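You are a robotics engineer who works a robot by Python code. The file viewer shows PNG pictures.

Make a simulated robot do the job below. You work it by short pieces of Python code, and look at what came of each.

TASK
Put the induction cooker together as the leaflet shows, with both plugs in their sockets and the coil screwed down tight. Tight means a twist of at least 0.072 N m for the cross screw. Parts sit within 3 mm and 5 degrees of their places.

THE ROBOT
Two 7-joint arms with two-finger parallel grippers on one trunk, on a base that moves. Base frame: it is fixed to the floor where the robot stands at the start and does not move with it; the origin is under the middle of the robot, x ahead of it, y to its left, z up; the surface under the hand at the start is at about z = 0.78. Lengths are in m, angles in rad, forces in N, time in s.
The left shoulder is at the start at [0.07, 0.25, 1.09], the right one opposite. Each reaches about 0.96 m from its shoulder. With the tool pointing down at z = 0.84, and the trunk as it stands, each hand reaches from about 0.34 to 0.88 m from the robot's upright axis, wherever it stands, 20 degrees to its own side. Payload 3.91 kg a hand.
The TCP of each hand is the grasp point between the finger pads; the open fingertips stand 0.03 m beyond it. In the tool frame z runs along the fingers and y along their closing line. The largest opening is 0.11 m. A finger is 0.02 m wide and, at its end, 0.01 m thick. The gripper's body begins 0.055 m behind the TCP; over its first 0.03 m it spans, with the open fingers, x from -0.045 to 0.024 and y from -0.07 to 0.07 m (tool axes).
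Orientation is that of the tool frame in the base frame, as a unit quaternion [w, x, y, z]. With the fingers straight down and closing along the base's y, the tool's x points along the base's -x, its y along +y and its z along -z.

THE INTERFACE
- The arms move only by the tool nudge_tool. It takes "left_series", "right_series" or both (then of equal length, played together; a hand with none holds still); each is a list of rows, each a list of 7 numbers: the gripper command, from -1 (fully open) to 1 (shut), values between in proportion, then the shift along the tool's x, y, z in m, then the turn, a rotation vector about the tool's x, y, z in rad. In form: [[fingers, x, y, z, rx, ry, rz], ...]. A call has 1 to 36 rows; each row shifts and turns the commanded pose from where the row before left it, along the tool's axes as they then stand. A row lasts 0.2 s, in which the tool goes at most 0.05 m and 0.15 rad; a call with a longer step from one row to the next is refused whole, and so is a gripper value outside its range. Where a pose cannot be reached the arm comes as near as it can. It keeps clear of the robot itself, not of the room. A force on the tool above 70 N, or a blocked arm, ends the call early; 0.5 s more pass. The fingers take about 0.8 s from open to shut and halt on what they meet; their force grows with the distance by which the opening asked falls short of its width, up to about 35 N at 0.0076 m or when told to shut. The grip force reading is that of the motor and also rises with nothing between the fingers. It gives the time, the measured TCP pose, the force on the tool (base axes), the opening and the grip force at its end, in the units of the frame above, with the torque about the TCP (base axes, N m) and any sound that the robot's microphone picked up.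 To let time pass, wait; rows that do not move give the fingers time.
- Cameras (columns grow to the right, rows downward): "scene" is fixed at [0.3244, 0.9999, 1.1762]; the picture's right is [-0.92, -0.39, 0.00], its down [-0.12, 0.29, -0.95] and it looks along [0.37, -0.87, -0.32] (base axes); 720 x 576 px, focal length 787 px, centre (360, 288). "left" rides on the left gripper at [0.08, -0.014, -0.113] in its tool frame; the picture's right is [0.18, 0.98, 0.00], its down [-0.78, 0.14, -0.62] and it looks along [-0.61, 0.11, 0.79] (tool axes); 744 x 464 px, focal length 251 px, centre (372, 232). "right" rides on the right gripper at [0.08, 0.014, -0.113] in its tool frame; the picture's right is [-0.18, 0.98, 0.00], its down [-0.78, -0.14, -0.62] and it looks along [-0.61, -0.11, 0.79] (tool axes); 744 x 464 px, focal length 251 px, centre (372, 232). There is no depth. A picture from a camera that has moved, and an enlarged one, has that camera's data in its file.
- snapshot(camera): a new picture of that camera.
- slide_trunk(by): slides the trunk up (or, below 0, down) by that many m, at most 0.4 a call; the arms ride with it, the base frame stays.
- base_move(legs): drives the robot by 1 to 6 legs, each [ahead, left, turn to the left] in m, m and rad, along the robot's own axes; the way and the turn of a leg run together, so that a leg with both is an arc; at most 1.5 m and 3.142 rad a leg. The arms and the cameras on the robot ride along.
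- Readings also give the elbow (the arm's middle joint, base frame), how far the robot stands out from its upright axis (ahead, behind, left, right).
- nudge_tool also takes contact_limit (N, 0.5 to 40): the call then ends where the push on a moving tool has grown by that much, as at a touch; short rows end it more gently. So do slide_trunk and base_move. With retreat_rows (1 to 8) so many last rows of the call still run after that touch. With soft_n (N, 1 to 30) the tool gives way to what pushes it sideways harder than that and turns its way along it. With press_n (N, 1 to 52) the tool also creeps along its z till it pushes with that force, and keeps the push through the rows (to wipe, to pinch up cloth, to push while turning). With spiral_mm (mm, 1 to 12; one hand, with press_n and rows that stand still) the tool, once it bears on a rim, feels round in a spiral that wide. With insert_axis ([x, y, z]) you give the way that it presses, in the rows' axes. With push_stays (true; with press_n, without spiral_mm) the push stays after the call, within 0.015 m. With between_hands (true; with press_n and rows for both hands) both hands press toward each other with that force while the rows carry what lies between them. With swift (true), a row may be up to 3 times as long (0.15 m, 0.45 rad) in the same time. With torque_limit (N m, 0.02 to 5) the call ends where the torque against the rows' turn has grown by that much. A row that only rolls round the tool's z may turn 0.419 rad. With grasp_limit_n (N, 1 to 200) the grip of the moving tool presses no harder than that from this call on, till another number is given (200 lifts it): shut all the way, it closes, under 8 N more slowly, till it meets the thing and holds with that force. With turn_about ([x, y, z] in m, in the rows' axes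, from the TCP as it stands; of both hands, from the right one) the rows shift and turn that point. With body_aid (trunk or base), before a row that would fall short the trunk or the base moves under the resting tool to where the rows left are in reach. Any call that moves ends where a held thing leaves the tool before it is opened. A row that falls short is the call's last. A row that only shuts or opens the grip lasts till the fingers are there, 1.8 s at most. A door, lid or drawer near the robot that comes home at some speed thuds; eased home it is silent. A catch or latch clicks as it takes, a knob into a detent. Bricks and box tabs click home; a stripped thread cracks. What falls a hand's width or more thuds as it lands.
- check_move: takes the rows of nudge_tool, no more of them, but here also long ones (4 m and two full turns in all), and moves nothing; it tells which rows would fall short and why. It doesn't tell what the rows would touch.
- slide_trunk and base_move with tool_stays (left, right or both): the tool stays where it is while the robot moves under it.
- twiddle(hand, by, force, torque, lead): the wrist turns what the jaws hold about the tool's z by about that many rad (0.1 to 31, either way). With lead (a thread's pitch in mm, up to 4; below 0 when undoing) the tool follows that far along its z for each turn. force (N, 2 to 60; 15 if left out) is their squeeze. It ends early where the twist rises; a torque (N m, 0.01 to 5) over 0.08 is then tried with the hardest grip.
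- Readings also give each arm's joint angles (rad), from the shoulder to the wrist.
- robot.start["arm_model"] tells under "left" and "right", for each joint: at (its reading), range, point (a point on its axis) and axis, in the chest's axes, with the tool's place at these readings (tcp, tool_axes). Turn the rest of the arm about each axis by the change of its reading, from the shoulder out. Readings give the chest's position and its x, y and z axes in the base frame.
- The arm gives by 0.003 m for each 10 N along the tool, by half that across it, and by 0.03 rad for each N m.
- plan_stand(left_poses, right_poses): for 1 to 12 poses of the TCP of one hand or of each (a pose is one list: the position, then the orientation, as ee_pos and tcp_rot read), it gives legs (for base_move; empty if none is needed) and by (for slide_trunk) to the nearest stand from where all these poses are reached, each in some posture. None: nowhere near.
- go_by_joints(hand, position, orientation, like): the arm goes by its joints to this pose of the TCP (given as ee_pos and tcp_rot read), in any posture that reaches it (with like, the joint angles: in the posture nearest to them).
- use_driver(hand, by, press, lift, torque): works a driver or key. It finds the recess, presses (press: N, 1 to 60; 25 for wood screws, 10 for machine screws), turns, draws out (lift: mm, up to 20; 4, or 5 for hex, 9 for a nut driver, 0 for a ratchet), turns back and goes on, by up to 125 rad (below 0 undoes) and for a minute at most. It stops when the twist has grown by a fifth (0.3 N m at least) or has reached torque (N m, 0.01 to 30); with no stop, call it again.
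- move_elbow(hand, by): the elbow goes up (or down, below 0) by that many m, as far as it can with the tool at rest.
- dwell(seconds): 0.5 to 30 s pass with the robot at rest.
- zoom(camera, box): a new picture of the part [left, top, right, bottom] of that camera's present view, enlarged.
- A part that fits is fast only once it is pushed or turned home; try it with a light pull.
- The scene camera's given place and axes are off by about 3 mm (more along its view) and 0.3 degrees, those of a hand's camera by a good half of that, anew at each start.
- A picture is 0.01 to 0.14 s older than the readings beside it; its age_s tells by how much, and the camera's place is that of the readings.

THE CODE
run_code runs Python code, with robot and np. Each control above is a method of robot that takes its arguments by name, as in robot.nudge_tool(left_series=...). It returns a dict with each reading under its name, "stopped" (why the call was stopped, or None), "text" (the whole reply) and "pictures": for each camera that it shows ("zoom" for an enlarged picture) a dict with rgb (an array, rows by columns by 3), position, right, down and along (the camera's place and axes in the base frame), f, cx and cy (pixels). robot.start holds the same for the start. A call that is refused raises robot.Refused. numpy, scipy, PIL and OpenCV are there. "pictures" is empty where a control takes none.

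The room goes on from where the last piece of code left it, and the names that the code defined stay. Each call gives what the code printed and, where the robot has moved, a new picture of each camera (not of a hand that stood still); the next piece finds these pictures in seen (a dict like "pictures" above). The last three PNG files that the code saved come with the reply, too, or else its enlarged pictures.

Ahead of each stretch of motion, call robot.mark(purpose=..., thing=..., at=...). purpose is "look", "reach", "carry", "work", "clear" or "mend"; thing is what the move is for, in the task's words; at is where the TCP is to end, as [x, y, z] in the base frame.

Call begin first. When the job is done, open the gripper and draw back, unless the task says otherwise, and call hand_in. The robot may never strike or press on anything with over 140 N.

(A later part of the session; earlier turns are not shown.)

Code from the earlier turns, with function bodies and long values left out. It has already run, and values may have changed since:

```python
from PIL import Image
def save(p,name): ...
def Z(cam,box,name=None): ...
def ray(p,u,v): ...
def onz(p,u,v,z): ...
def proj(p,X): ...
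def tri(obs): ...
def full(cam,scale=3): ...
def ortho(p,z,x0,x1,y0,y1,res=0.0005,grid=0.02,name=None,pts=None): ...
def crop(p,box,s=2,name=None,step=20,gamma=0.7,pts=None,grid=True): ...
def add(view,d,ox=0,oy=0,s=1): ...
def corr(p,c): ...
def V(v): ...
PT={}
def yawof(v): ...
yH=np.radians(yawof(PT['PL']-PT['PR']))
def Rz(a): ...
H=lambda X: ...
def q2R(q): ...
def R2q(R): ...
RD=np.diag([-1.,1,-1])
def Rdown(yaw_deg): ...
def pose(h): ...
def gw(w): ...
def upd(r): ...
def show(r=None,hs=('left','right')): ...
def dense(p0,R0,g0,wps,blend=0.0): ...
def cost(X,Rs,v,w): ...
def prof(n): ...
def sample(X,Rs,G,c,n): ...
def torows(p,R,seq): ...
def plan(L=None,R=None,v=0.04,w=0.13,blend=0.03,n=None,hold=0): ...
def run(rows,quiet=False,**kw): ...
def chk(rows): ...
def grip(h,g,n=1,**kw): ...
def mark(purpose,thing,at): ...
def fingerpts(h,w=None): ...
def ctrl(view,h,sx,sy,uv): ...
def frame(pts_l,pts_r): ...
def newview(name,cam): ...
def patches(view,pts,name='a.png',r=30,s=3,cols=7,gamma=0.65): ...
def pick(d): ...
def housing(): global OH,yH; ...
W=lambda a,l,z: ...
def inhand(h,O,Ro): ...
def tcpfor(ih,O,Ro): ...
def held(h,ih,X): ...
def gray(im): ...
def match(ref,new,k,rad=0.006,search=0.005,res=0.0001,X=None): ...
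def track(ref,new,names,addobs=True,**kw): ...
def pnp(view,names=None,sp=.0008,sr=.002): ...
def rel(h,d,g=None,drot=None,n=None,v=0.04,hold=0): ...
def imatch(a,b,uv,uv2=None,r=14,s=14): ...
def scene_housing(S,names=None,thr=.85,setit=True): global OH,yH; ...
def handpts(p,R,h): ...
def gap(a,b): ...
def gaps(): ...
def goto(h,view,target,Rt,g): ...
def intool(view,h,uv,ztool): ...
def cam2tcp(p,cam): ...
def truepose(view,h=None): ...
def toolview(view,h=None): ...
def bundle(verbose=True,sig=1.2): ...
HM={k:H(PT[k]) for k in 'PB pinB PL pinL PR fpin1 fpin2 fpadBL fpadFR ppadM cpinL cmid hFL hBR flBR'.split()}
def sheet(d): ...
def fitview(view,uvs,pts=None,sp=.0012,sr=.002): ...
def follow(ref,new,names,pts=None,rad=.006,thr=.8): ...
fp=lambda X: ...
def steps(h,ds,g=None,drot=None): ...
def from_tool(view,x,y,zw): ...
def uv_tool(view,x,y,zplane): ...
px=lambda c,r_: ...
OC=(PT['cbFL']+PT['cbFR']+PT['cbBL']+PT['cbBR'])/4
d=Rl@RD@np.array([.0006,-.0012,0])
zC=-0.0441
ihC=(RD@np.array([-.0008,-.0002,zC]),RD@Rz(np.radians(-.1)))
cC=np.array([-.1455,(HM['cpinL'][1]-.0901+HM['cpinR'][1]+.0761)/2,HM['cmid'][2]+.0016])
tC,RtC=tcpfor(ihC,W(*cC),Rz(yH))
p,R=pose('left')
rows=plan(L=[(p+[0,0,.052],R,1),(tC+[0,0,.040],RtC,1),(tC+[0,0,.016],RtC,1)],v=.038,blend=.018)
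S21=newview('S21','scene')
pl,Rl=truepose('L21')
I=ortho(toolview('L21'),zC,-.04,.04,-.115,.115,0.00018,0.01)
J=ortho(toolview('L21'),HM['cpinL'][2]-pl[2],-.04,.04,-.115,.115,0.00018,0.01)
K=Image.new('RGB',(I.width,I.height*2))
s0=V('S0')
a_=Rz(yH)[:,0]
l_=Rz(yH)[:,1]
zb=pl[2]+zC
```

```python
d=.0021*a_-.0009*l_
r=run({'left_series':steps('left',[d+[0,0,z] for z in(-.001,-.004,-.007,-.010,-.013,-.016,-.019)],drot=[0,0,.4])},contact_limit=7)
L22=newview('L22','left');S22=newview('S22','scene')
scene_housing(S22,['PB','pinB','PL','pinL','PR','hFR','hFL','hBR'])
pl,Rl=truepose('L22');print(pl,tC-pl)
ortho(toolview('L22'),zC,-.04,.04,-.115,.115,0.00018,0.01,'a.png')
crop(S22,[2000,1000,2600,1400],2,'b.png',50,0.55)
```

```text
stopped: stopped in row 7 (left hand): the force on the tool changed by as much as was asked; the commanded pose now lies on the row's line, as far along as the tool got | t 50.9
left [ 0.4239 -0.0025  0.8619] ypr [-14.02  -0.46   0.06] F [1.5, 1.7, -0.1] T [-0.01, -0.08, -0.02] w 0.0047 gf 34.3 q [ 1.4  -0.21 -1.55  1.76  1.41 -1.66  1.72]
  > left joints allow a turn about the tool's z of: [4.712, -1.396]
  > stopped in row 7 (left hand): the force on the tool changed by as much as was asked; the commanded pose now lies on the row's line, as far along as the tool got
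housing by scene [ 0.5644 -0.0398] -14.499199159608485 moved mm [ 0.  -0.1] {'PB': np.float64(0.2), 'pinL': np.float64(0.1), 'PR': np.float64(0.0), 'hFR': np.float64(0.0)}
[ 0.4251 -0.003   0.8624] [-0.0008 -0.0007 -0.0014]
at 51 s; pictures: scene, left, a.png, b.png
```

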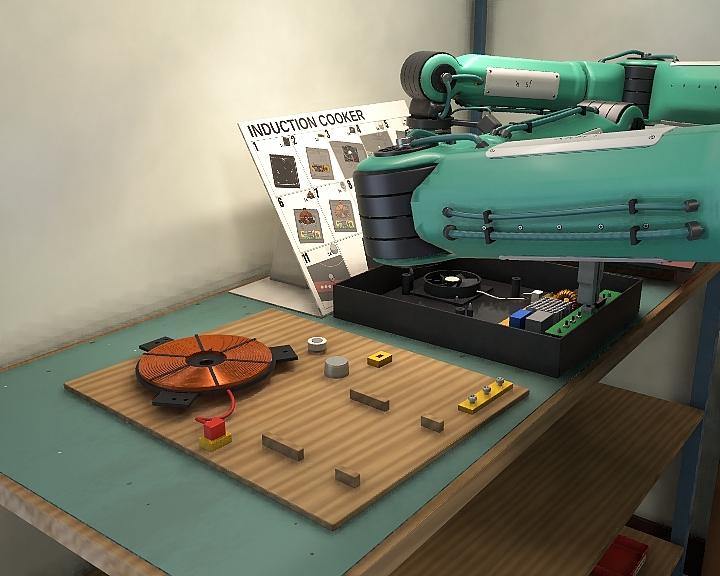

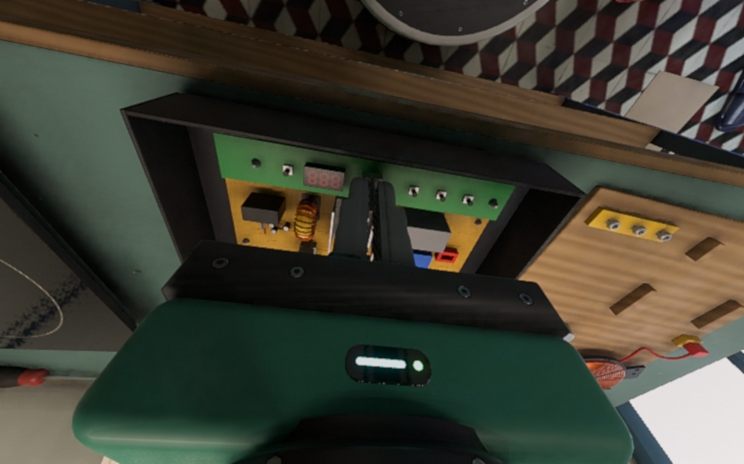

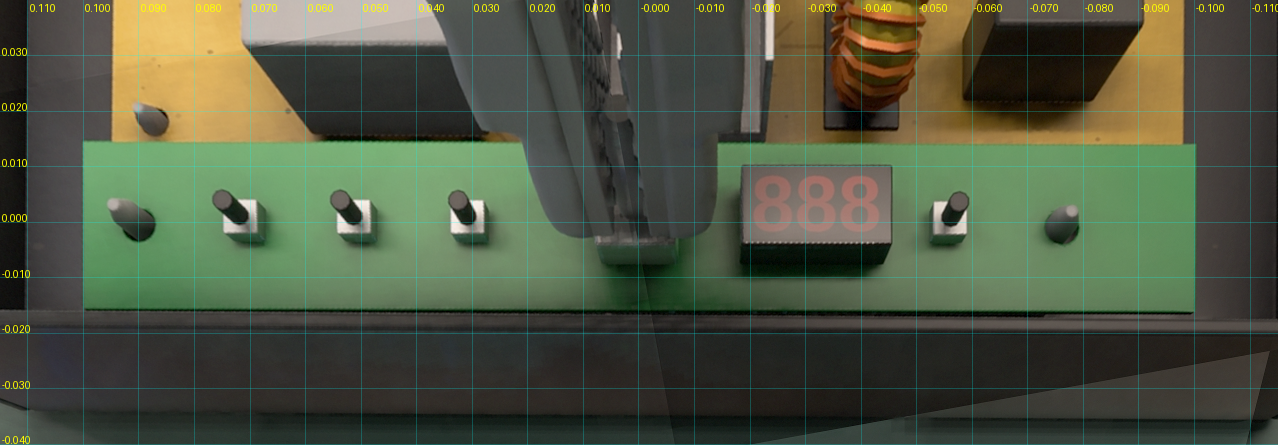

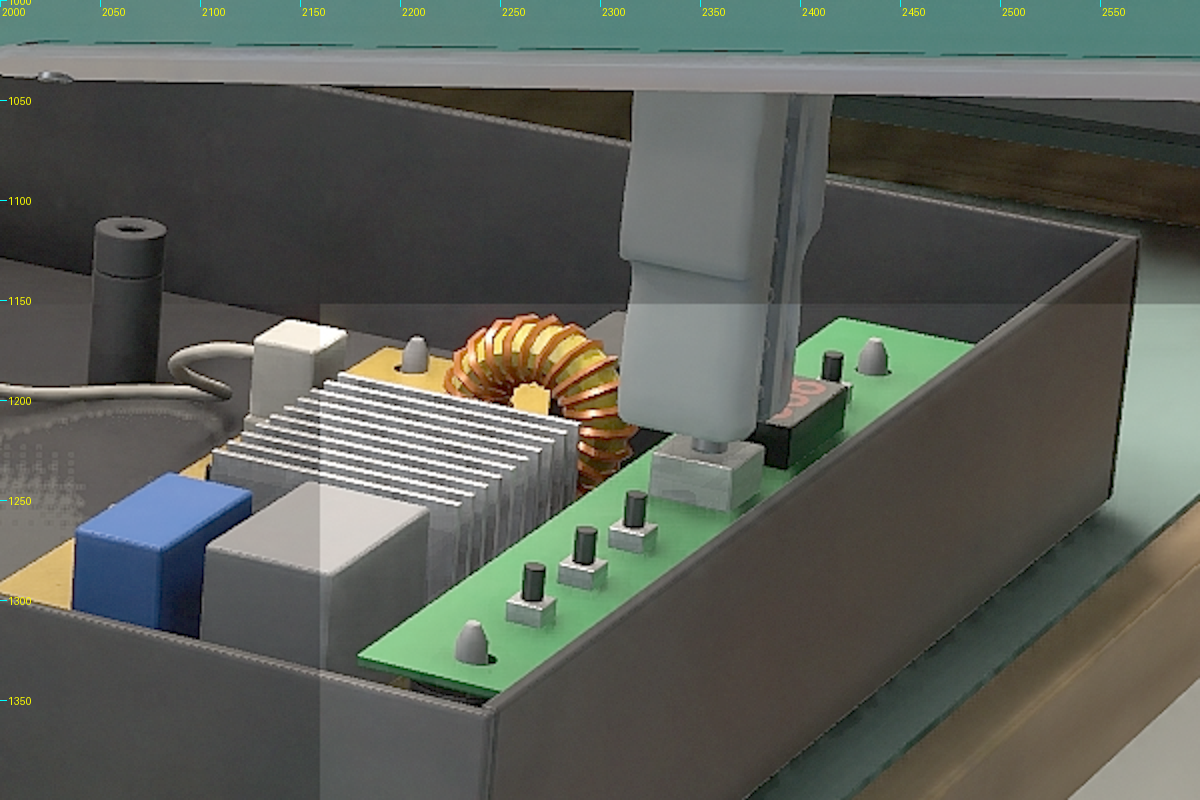

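```python
yP=frame(['pbFL','pbBL'],['pbFR','pbBR']);OP=(PT['pbFL']+PT['pbFR']+PT['pbBL']+PT['pbBR'])/4
Bf=lambda X:np.round(Rz(yP).T@(X-OP),4)
s0,l1=V('S0'),V('L1')
# blue block and red socket: board-level corners and top corners in the scene view
for k,(bot,top) in dict(blueFL=((1126,1754),(1126,1666)),blueBL=((1081,1735),(1079,1649)),rsFL=((1015,1799),(1014,1767)),rsBL=((978,1781),(977,1749)),rsFR=((1073,1767),(1073,1735)),grayFL=((1207,1803),(1204,1697))).items():
    B=onz(s0,*bot,OP[2]);hs=np.arange(0,.04,.0001);hh=hs[np.argmin([abs(proj(s0,B+[0,0,h])[1]-top[1]) for h in hs])];print(k,Bf(B),'h',round(hh,4))
def orthoF(p,O,yaw,z,a0,a1,l0,l1,res,grid,name=None,pts=None):
    q=dict(p);M=Rz(yaw).T;O=np.array([O[0],O[1],0])
    q['position']=M@(p['position']-O)
    for k in('right','down','along'):q[k]=M@p[k]
    return ortho(q,z,a0,a1,l0,l1,res,grid,name,pts)
I=orthoF(l1,OP,yP,PT['rsock'][2],-.04,.04,.04,.115,.0001,.005);J=orthoF(l1,OP,yP,OP[2]+.0235,-.04,.04,.04,.115,.0001,.005)
K=Image.new('RGB',(I.width*2,I.height));K.paste(I,(0,0));K.paste(J,(I.width,0));K.save('a.png')
orthoF(l1,PT['rplug'],yP,PT['rplug'][2],-.02,.04,-.04,.02,.00008,.005,'b.png')
crop(S22,[760,1630,980,1820],4,'c.png',20)
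```

```text
blueFL [-0.      0.0653  0.    ] h 0.0235
blueBL [0.015  0.0658 0.    ] h 0.0232
rsFL [0.0048 0.0965 0.    ] h 0.0084
rsBL [0.0176 0.0965 0.    ] h 0.0085
rsFR [0.0052 0.0777 0.    ] h 0.0085
grayFL [-0.0308  0.0691  0.    ] h 0.0276
at 51 s; pictures: a.png, b.png, c.png
```

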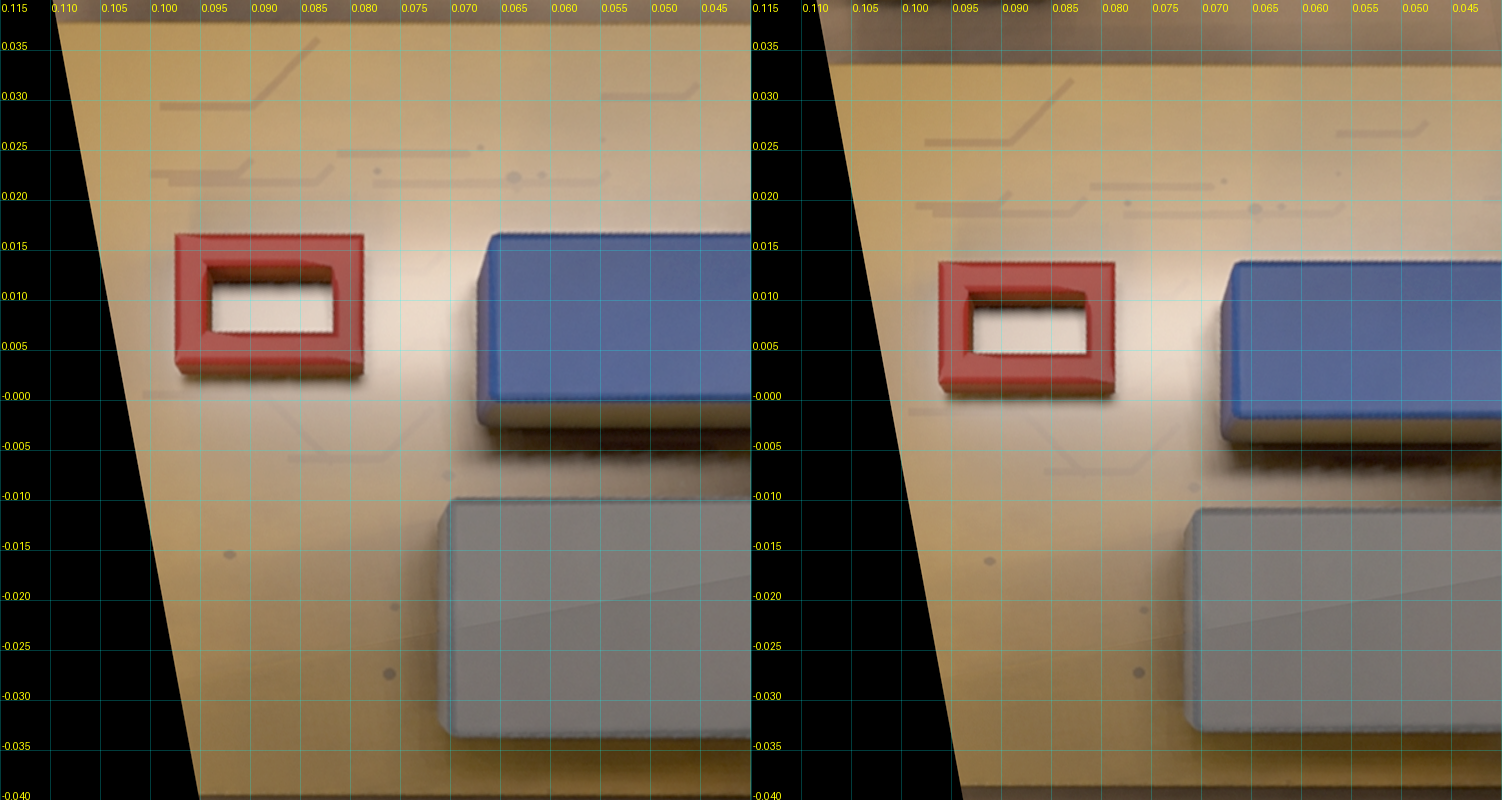

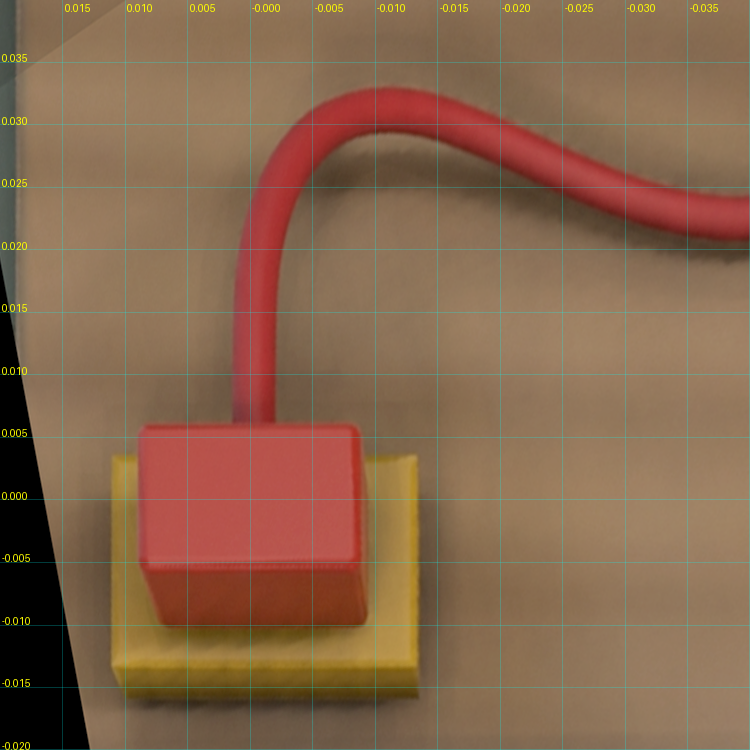

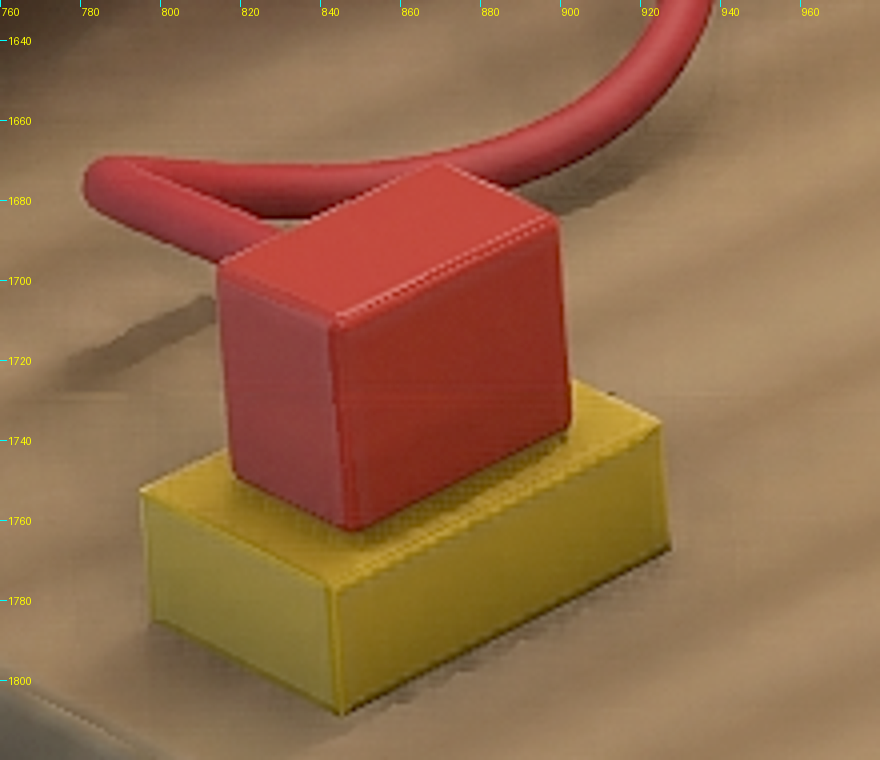

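```python
p,R=pose('left')
mark('clear','control board',p+[0,0,.04])
r=run({'left_series':steps('left',[[0,0,0]],g=gw(.02))},quiet=True)
OK_=(PT['coHL']+PT['coHR']+PT['coHB'])/3;yK=frame(['coHL'],['coHR']);print(OK_,PT['coC'],np.degrees(yK))
for k in 'coHL coPL coHB coPB coHR'.split():print(k,Rz(yK).T@(PT[k]-OK_))
RK=Rdown(np.degrees(yK)+30);gK=OK_-0.049*RK[:,1];gK[2]=PT['coC'][2]+.03
gR=PT['rplug'].copy();gR[2]=PT['rplug'][2]-.0095+.03;RR=Rdown(-17.5);print(gK,gR)
p,R=pose('left');pr0,Rr0=pose('right')
rows=plan(L=[(p+[0,0,.04],R,gw(.02)),(gR+[-.02,-.03,.06],RR,gw(.036)),(gR+[0,0,.028],RR,gw(.036))],R=[(gK+[-.015,-.03,.07],RK,gw(.076)),(gK+[0,0,.028],RK,gw(.076))],v=.042,blend=.02);chk(rows);print(gaps())
assert gaps().min()>.015
mark('reach','coil and its red plug',gK)
r=run(rows)
L23=newview('L23','left');R23=newview('R23','right')
pl,Rl=truepose('L23');pr,Rr=truepose('R23');print(pl,pr)
ortho(toolview('L23'),PT['rplug'][2]-pl[2],-.02,.02,-.025,.025,0.00007,0.005,'a.png')
ortho(toolview('R23'),PT['coHL'][2]-pr[2],-.10,.08,-.07,.17,0.0002,0.01,'b.png')
```

```text
[0.8151 0.2966 0.8036] [0.8148 0.2964 0.8048] -17.575532005754365
coHL [-0.0476  0.0821 -0.0001]
coPL [-0.0591  0.0755  0.    ]
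coHB [ 0.0952 -0.      0.0001]
coPB [ 0.095  -0.013   0.0001]
coHR [-0.0476 -0.0821  0.    ]
[0.8257 0.2488 0.8348] [0.7179 0.4291 0.8319]
check: 15 rows; every row is in reach
[0.125 0.122 0.115 0.108 0.102 0.097 0.093 0.088 0.084 0.082 0.08  0.075 0.067 0.066 0.066]
stopped: None | t 56.4
left [0.7187 0.4309 0.8574] ypr [-17.72   0.19  -0.26] F [-0.3, -0.3, 0.0] T [-0.02, 0.02, -0.01] w 0.0357 gf 0.0 q [ 1.4   0.73 -1.42  1.63  1.44 -1.61  0.57]
right [0.8248 0.2487 0.8627] ypr [12.17  0.24 -0.09] F [0.0, -0.3, 0.4] T [0.04, 0.0, 0.03] w 0.0769 gf 0.0 q [ 1.5  -0.05 -1.52  0.78 -1.66  1.56 -2.53]
  > left joints allow a turn about the tool's z of: [3.491, -2.443]
  > right joints allow a turn about the tool's z of: [5.585, -0.349]
[0.7211 0.4298 0.8579] [0.826  0.2487 0.8628]
at 56 s; pictures: scene, right, left, a.png, b.png
```

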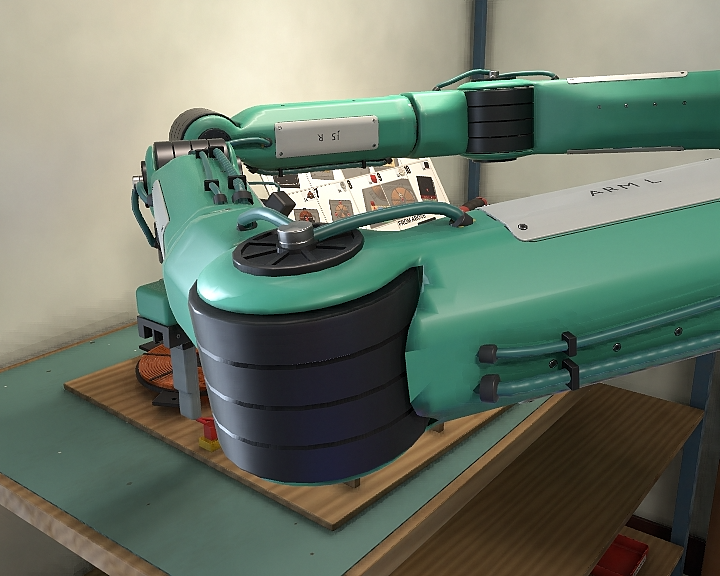

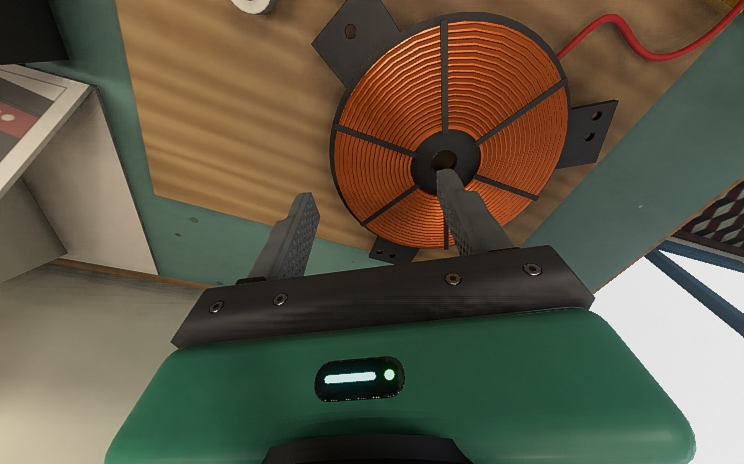

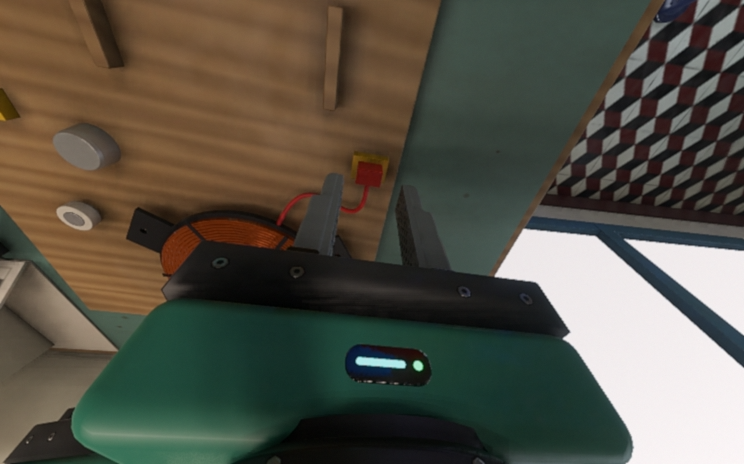

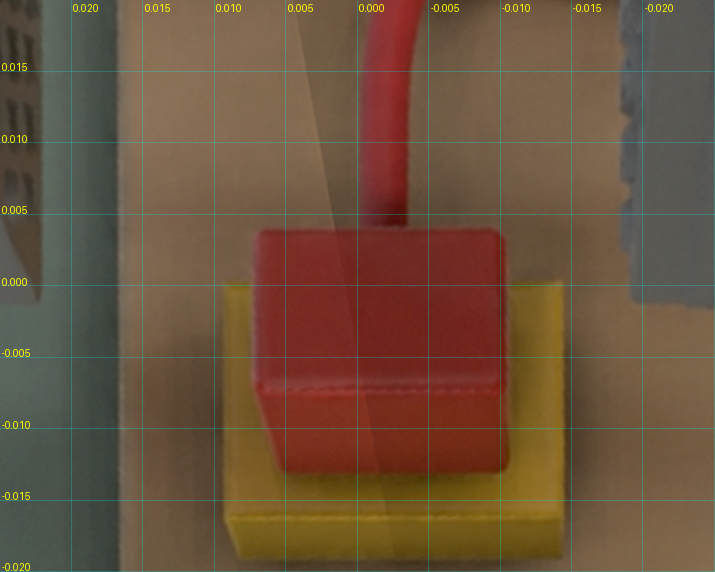

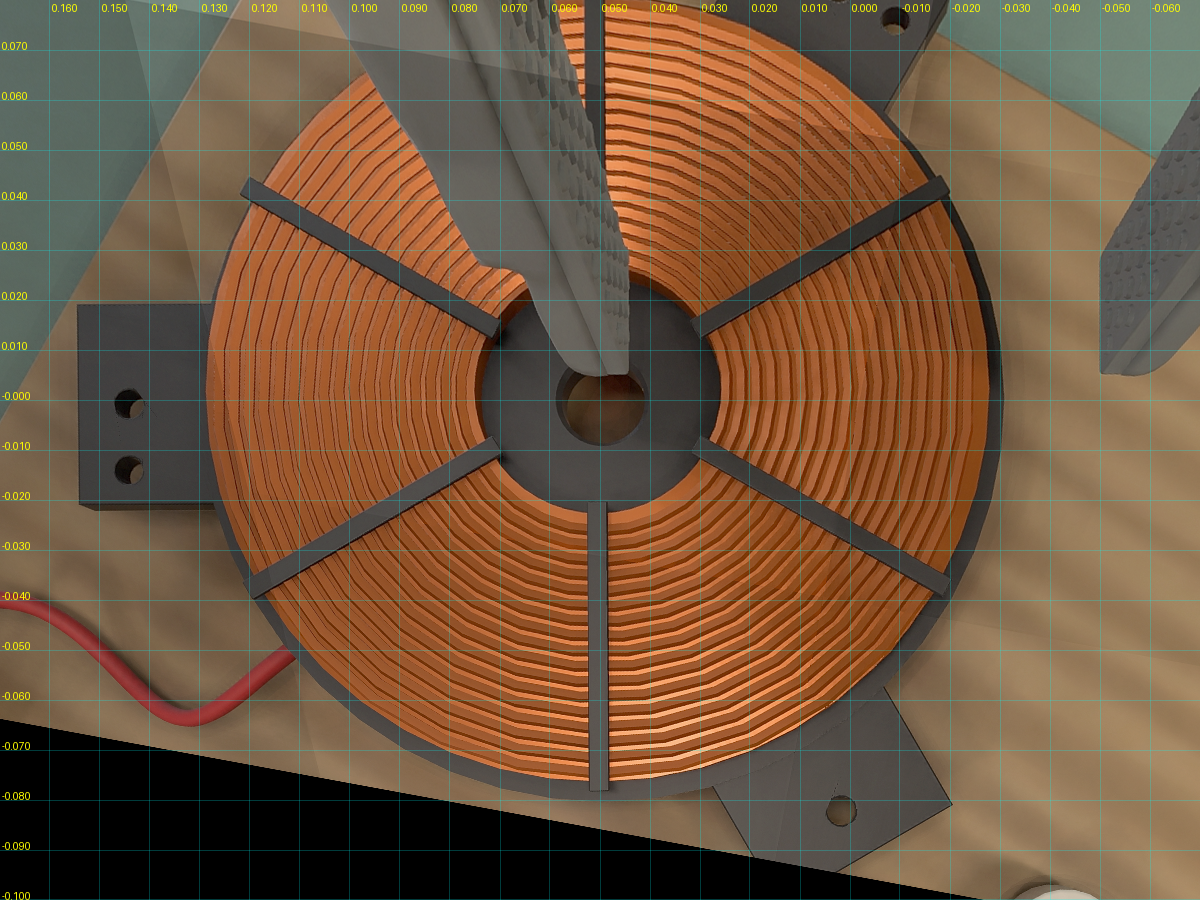

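```python
dl=Rl@RD@np.array([-.0018,-.001,0]);dzl=gR[2]-pl[2]
r=run({'left_series':steps('left',[dl*.6+[0,0,dzl*.45],dl+[0,0,dzl*.85],dl+[0,0,dzl]],g=gw(.032)),'right_series':steps('right',[[0,0,-.011],[0,0,-.020],[0,0,-.024]])},quiet=True)
r=run({'right_series':steps('right',[[0,0,z] for z in(-.0015,-.003,-.0045,-.006,-.0075)])},contact_limit=3)
L24=newview('L24','left');R24=newview('R24','right')
pl,Rl=truepose('L24');pr,Rr=truepose('R24');print(pl,pr)
ortho(toolview('L24'),PT['rplug'][2]-pl[2],-.02,.02,-.025,.025,0.00007,0.005,'a.png')
ortho(toolview('R24'),PT['coHL'][2]-pr[2],-.10,.08,-.07,.17,0.0002,0.01,'b.png')
```

```text
stopped: stopped in row 5 (right hand): the force on the tool changed by as much as was asked; the commanded pose now lies on the row's line, as far along as the tool got | t 58.9
right [0.8261 0.2477 0.835 ] ypr [12.06  0.23  0.02] F [0.1, 0.4, 1.9] T [0.06, -0.01, -0.06] w 0.0768 gf 0.1 q [ 1.46 -0.06 -1.54  0.76 -1.68  1.52 -2.54]
  > right joints allow a turn about the tool's z of: [5.585, -0.349]
  > stopped in row 5 (right hand): the force on the tool changed by as much as was asked; the commanded pose now lies on the row's line, as far along as the tool got
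[0.7195 0.4269 0.8317] [0.8269 0.2484 0.8345]
at 59 s; pictures: scene, right, left, a.png, b.png
```

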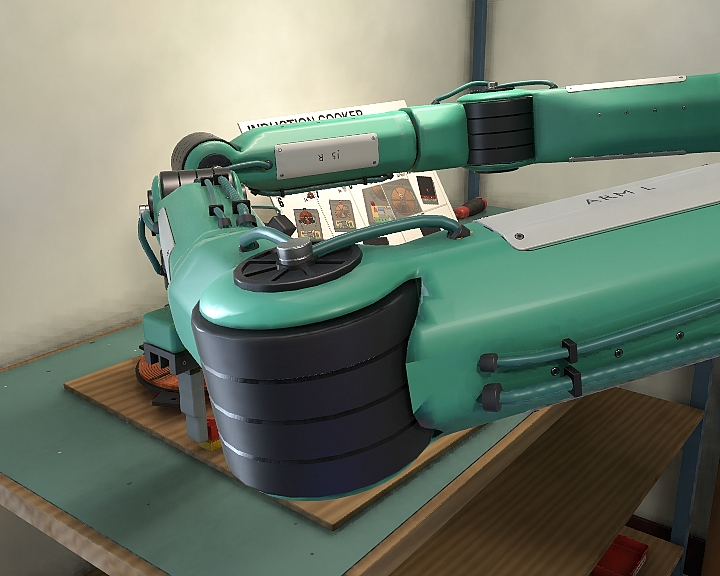

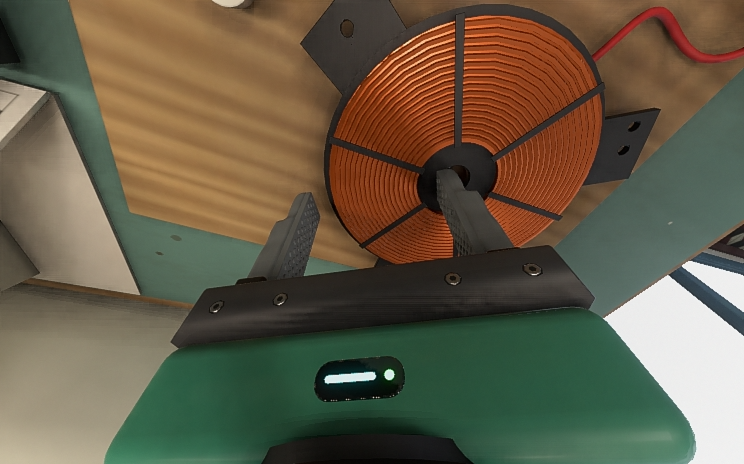

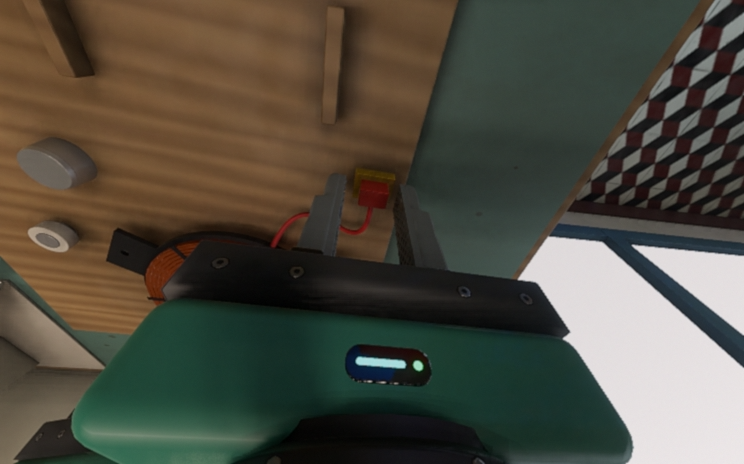

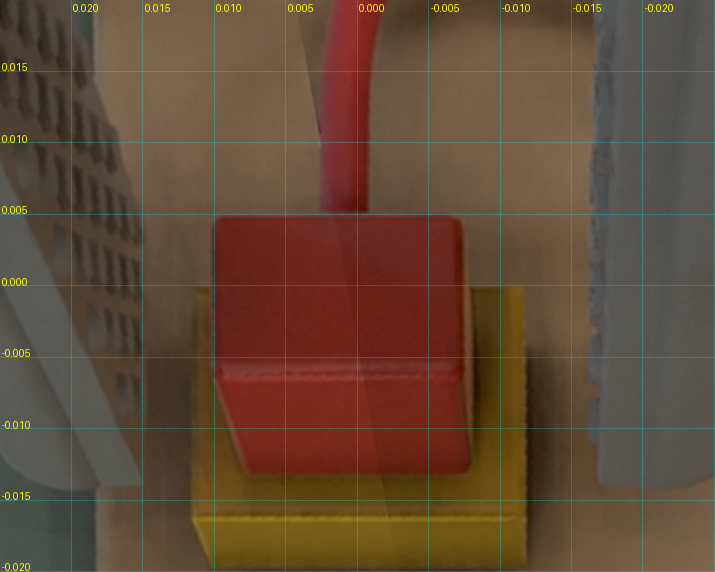

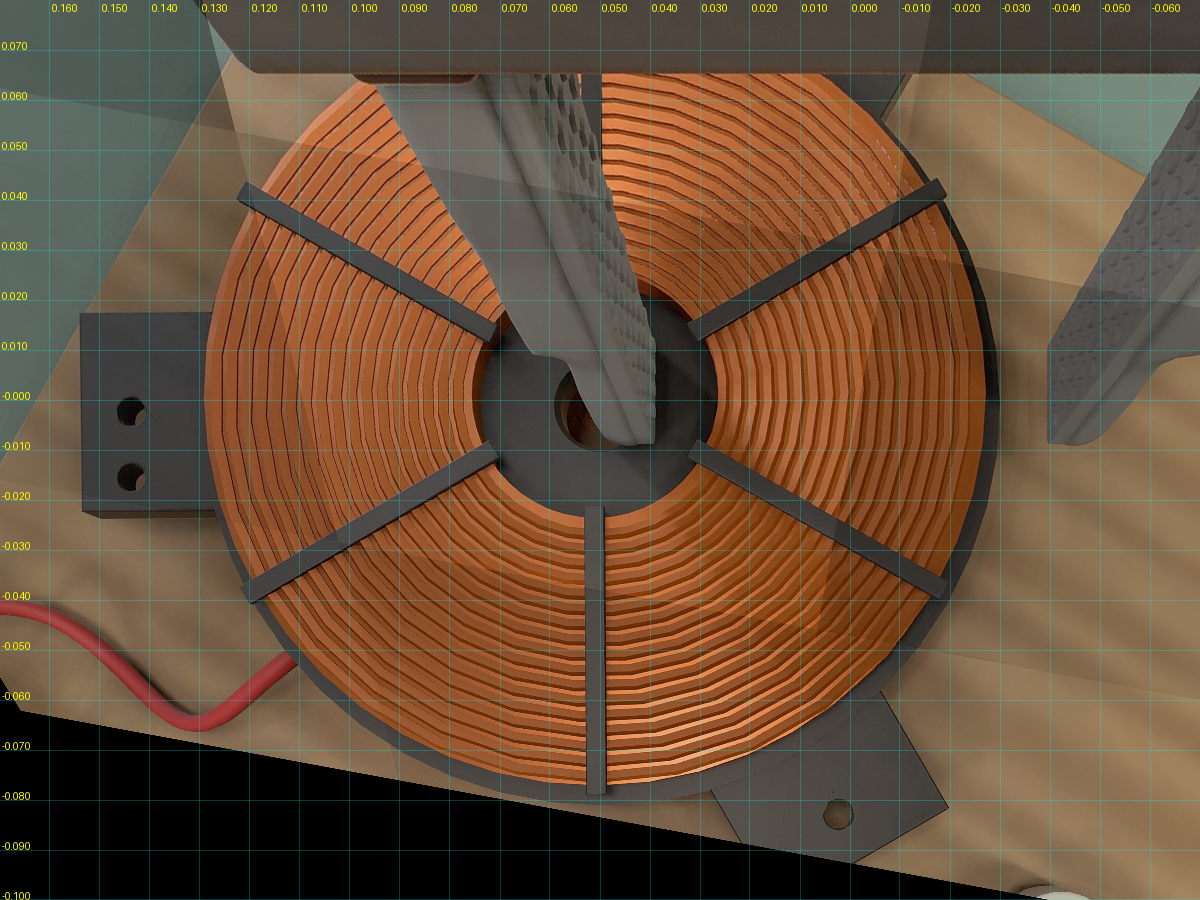

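```python
dl=Rl@RD@np.array([-.0005,.0009,0]);dr=Rr@RD@np.array([-.0008,.0003,.0002])
r=run({'left_series':steps('left',[dl]*4,g=[gw(.026),1,1,1]),'right_series':steps('right',[dr]*4,g=[gw(.068),gw(.058),1,1])})
L25=newview('L25','left');R25=newview('R25','right')
pl,Rl=truepose('L25');pr,Rr=truepose('R25');print(pl,pr)
ortho(toolview('L25'),PT['rplug'][2]-pl[2],-.02,.02,-.025,.025,0.00007,0.005,'a.png')
ortho(toolview('R25'),PT['coHL'][2]-pr[2],-.10,.08,-.07,.17,0.0002,0.01,'b.png')
```

```text
stopped: None | t 60.4
left [0.7177 0.4278 0.8331] ypr [-17.72   0.19  -0.26] F [2.6, 2.9, 0.5] T [0.08, -0.06, 0.02] w 0.0171 gf 35.0 q [ 1.37  0.73 -1.45  1.63  1.42 -1.56  0.58]
right [0.8254 0.2489 0.8353] ypr [12.29  0.02 -0.23] F [1.0, 0.1, 1.5] T [-0.06, 0.03, 0.05] w 0.0534 gf 34.5 q [ 1.46 -0.06 -1.54  0.77 -1.68  1.52 -2.53]
  > left joints allow a turn about the tool's z of: [3.491, -2.443]
  > right joints allow a turn about the tool's z of: [5.585, -0.349]
[0.718  0.4282 0.8319] [0.8254 0.2488 0.8364]
at 60 s; pictures: scene, right, left, a.png, b.png
```

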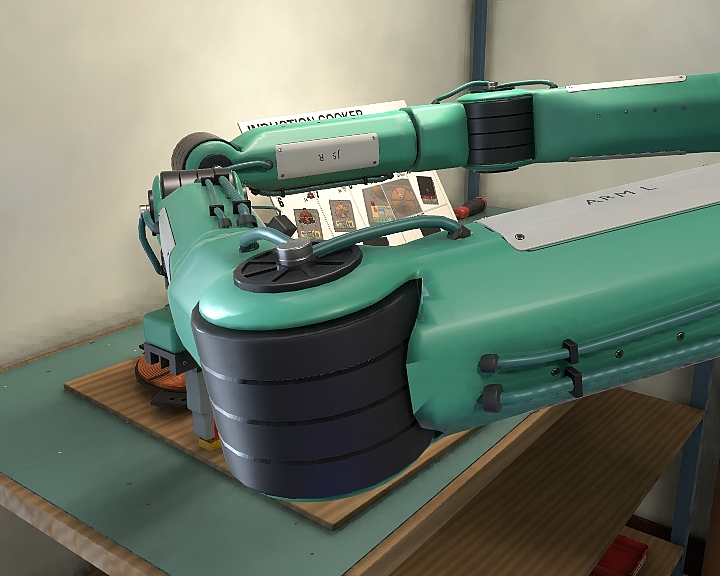

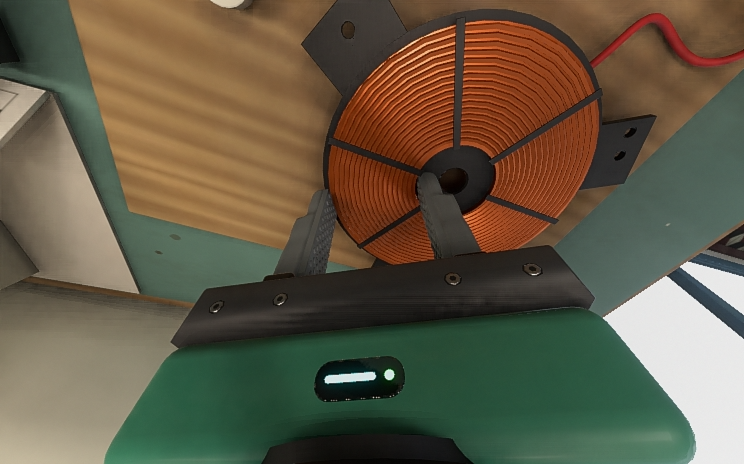

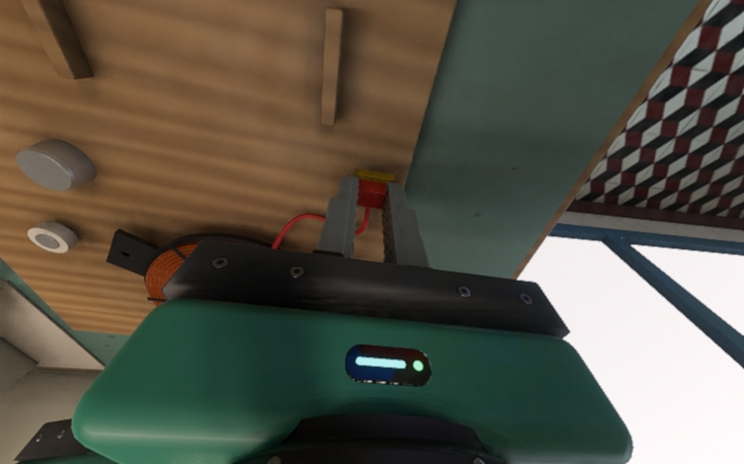

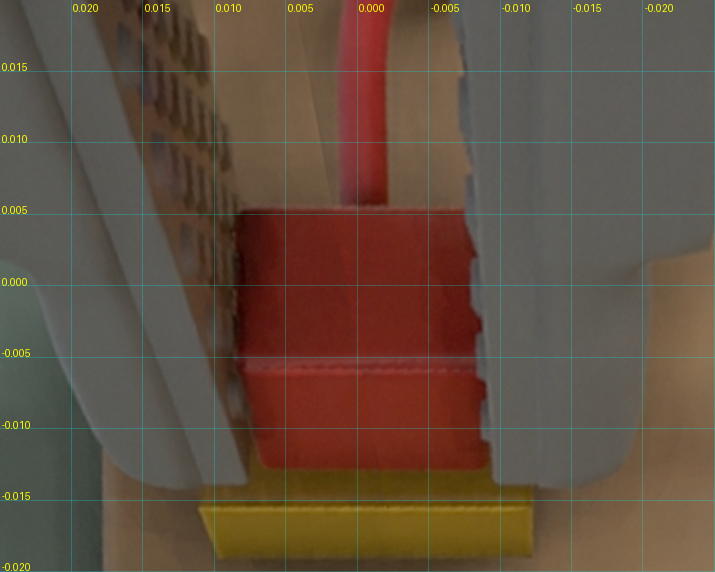

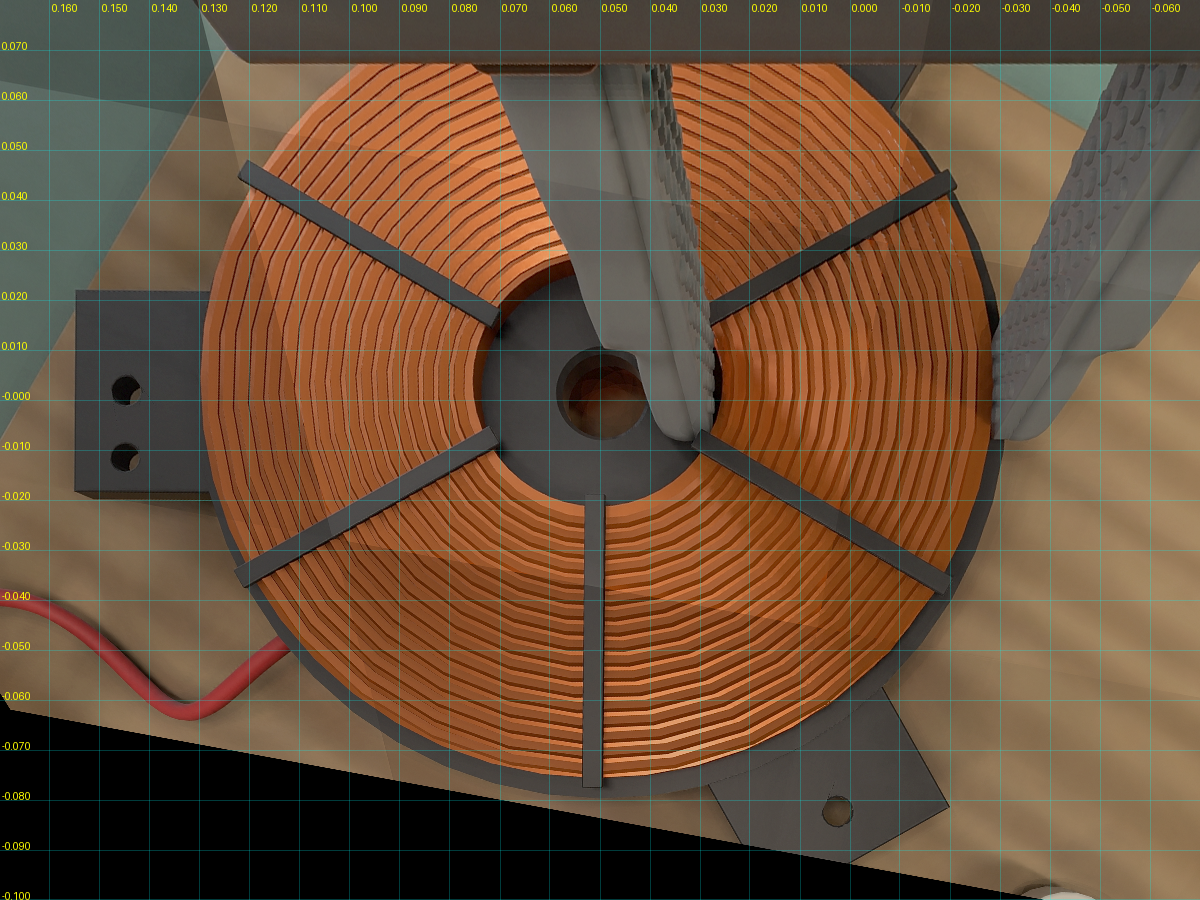

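```python
zR=PT['rplug'][2]-pl[2]
tK=W(.045,0,.85)
mark('carry','coil with its red plug',tK)
zs=(.003,.008,.015,.02)
r=run({'left_series':steps('left',[[0,0,z] for z in zs]),'right_series':steps('right',[[0,0,z] for z in zs])})
R26=newview('R26','right');S26=newview('S26','scene')
pr,Rr=truepose('R26');print(pr)
ortho(toolview('R26'),-.0318,-.10,.08,-.07,.17,0.0002,0.01,'b.png')
for k,uv in dict(HL=(2500,528),PL=(2520,1056-528)).items():pass
t=toolview('R26');t5=toolview('R25')
for k,xy in dict(HL=(.002,.1449),PL=(-.0114,.145),HR=(-.0823,.0026),C=(-.04,.0515)).items():
    uv=proj(t5,[*xy,PT['coHL'][2]-truepose('R25')[0][2]]);u2,sc=imatch(R25,R26,uv,r=26,s=25);print(k,np.round(uv),np.round(u2-uv,1),round(sc,2))
```

```text
stopped: None | t 61.6
left [0.7179 0.4294 0.8518] ypr [-17.72   0.29  -0.39] F [-0.9, -0.3, 0.5] T [-0.04, -0.01, -0.04] w 0.0171 gf 34.3 q [ 1.39  0.73 -1.43  1.63  1.44 -1.6   0.57]
right [0.8252 0.2481 0.8556] ypr [12.4   0.06 -0.57] F [0.5, -0.4, -3.6] T [-0.12, -0.06, 0.02] w 0.0534 gf 35.1 q [ 1.49 -0.05 -1.53  0.78 -1.67  1.55 -2.53]
  > left joints allow a turn about the tool's z of: [3.491, -2.443]
  > right joints allow a turn about the tool's z of: [5.585, -0.349]
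[0.8253 0.2486 0.8565]
HL [2480.  623.] [0.2 0.5] 0.92
PL [2521.  530.] [0.2 0.5] 0.93
HR [1393.  120.] [0.5 0.2] 0.5
C [1833.  441.] [0.  0.2] 0.99
at 62 s; pictures: scene, right, left, b.png
```

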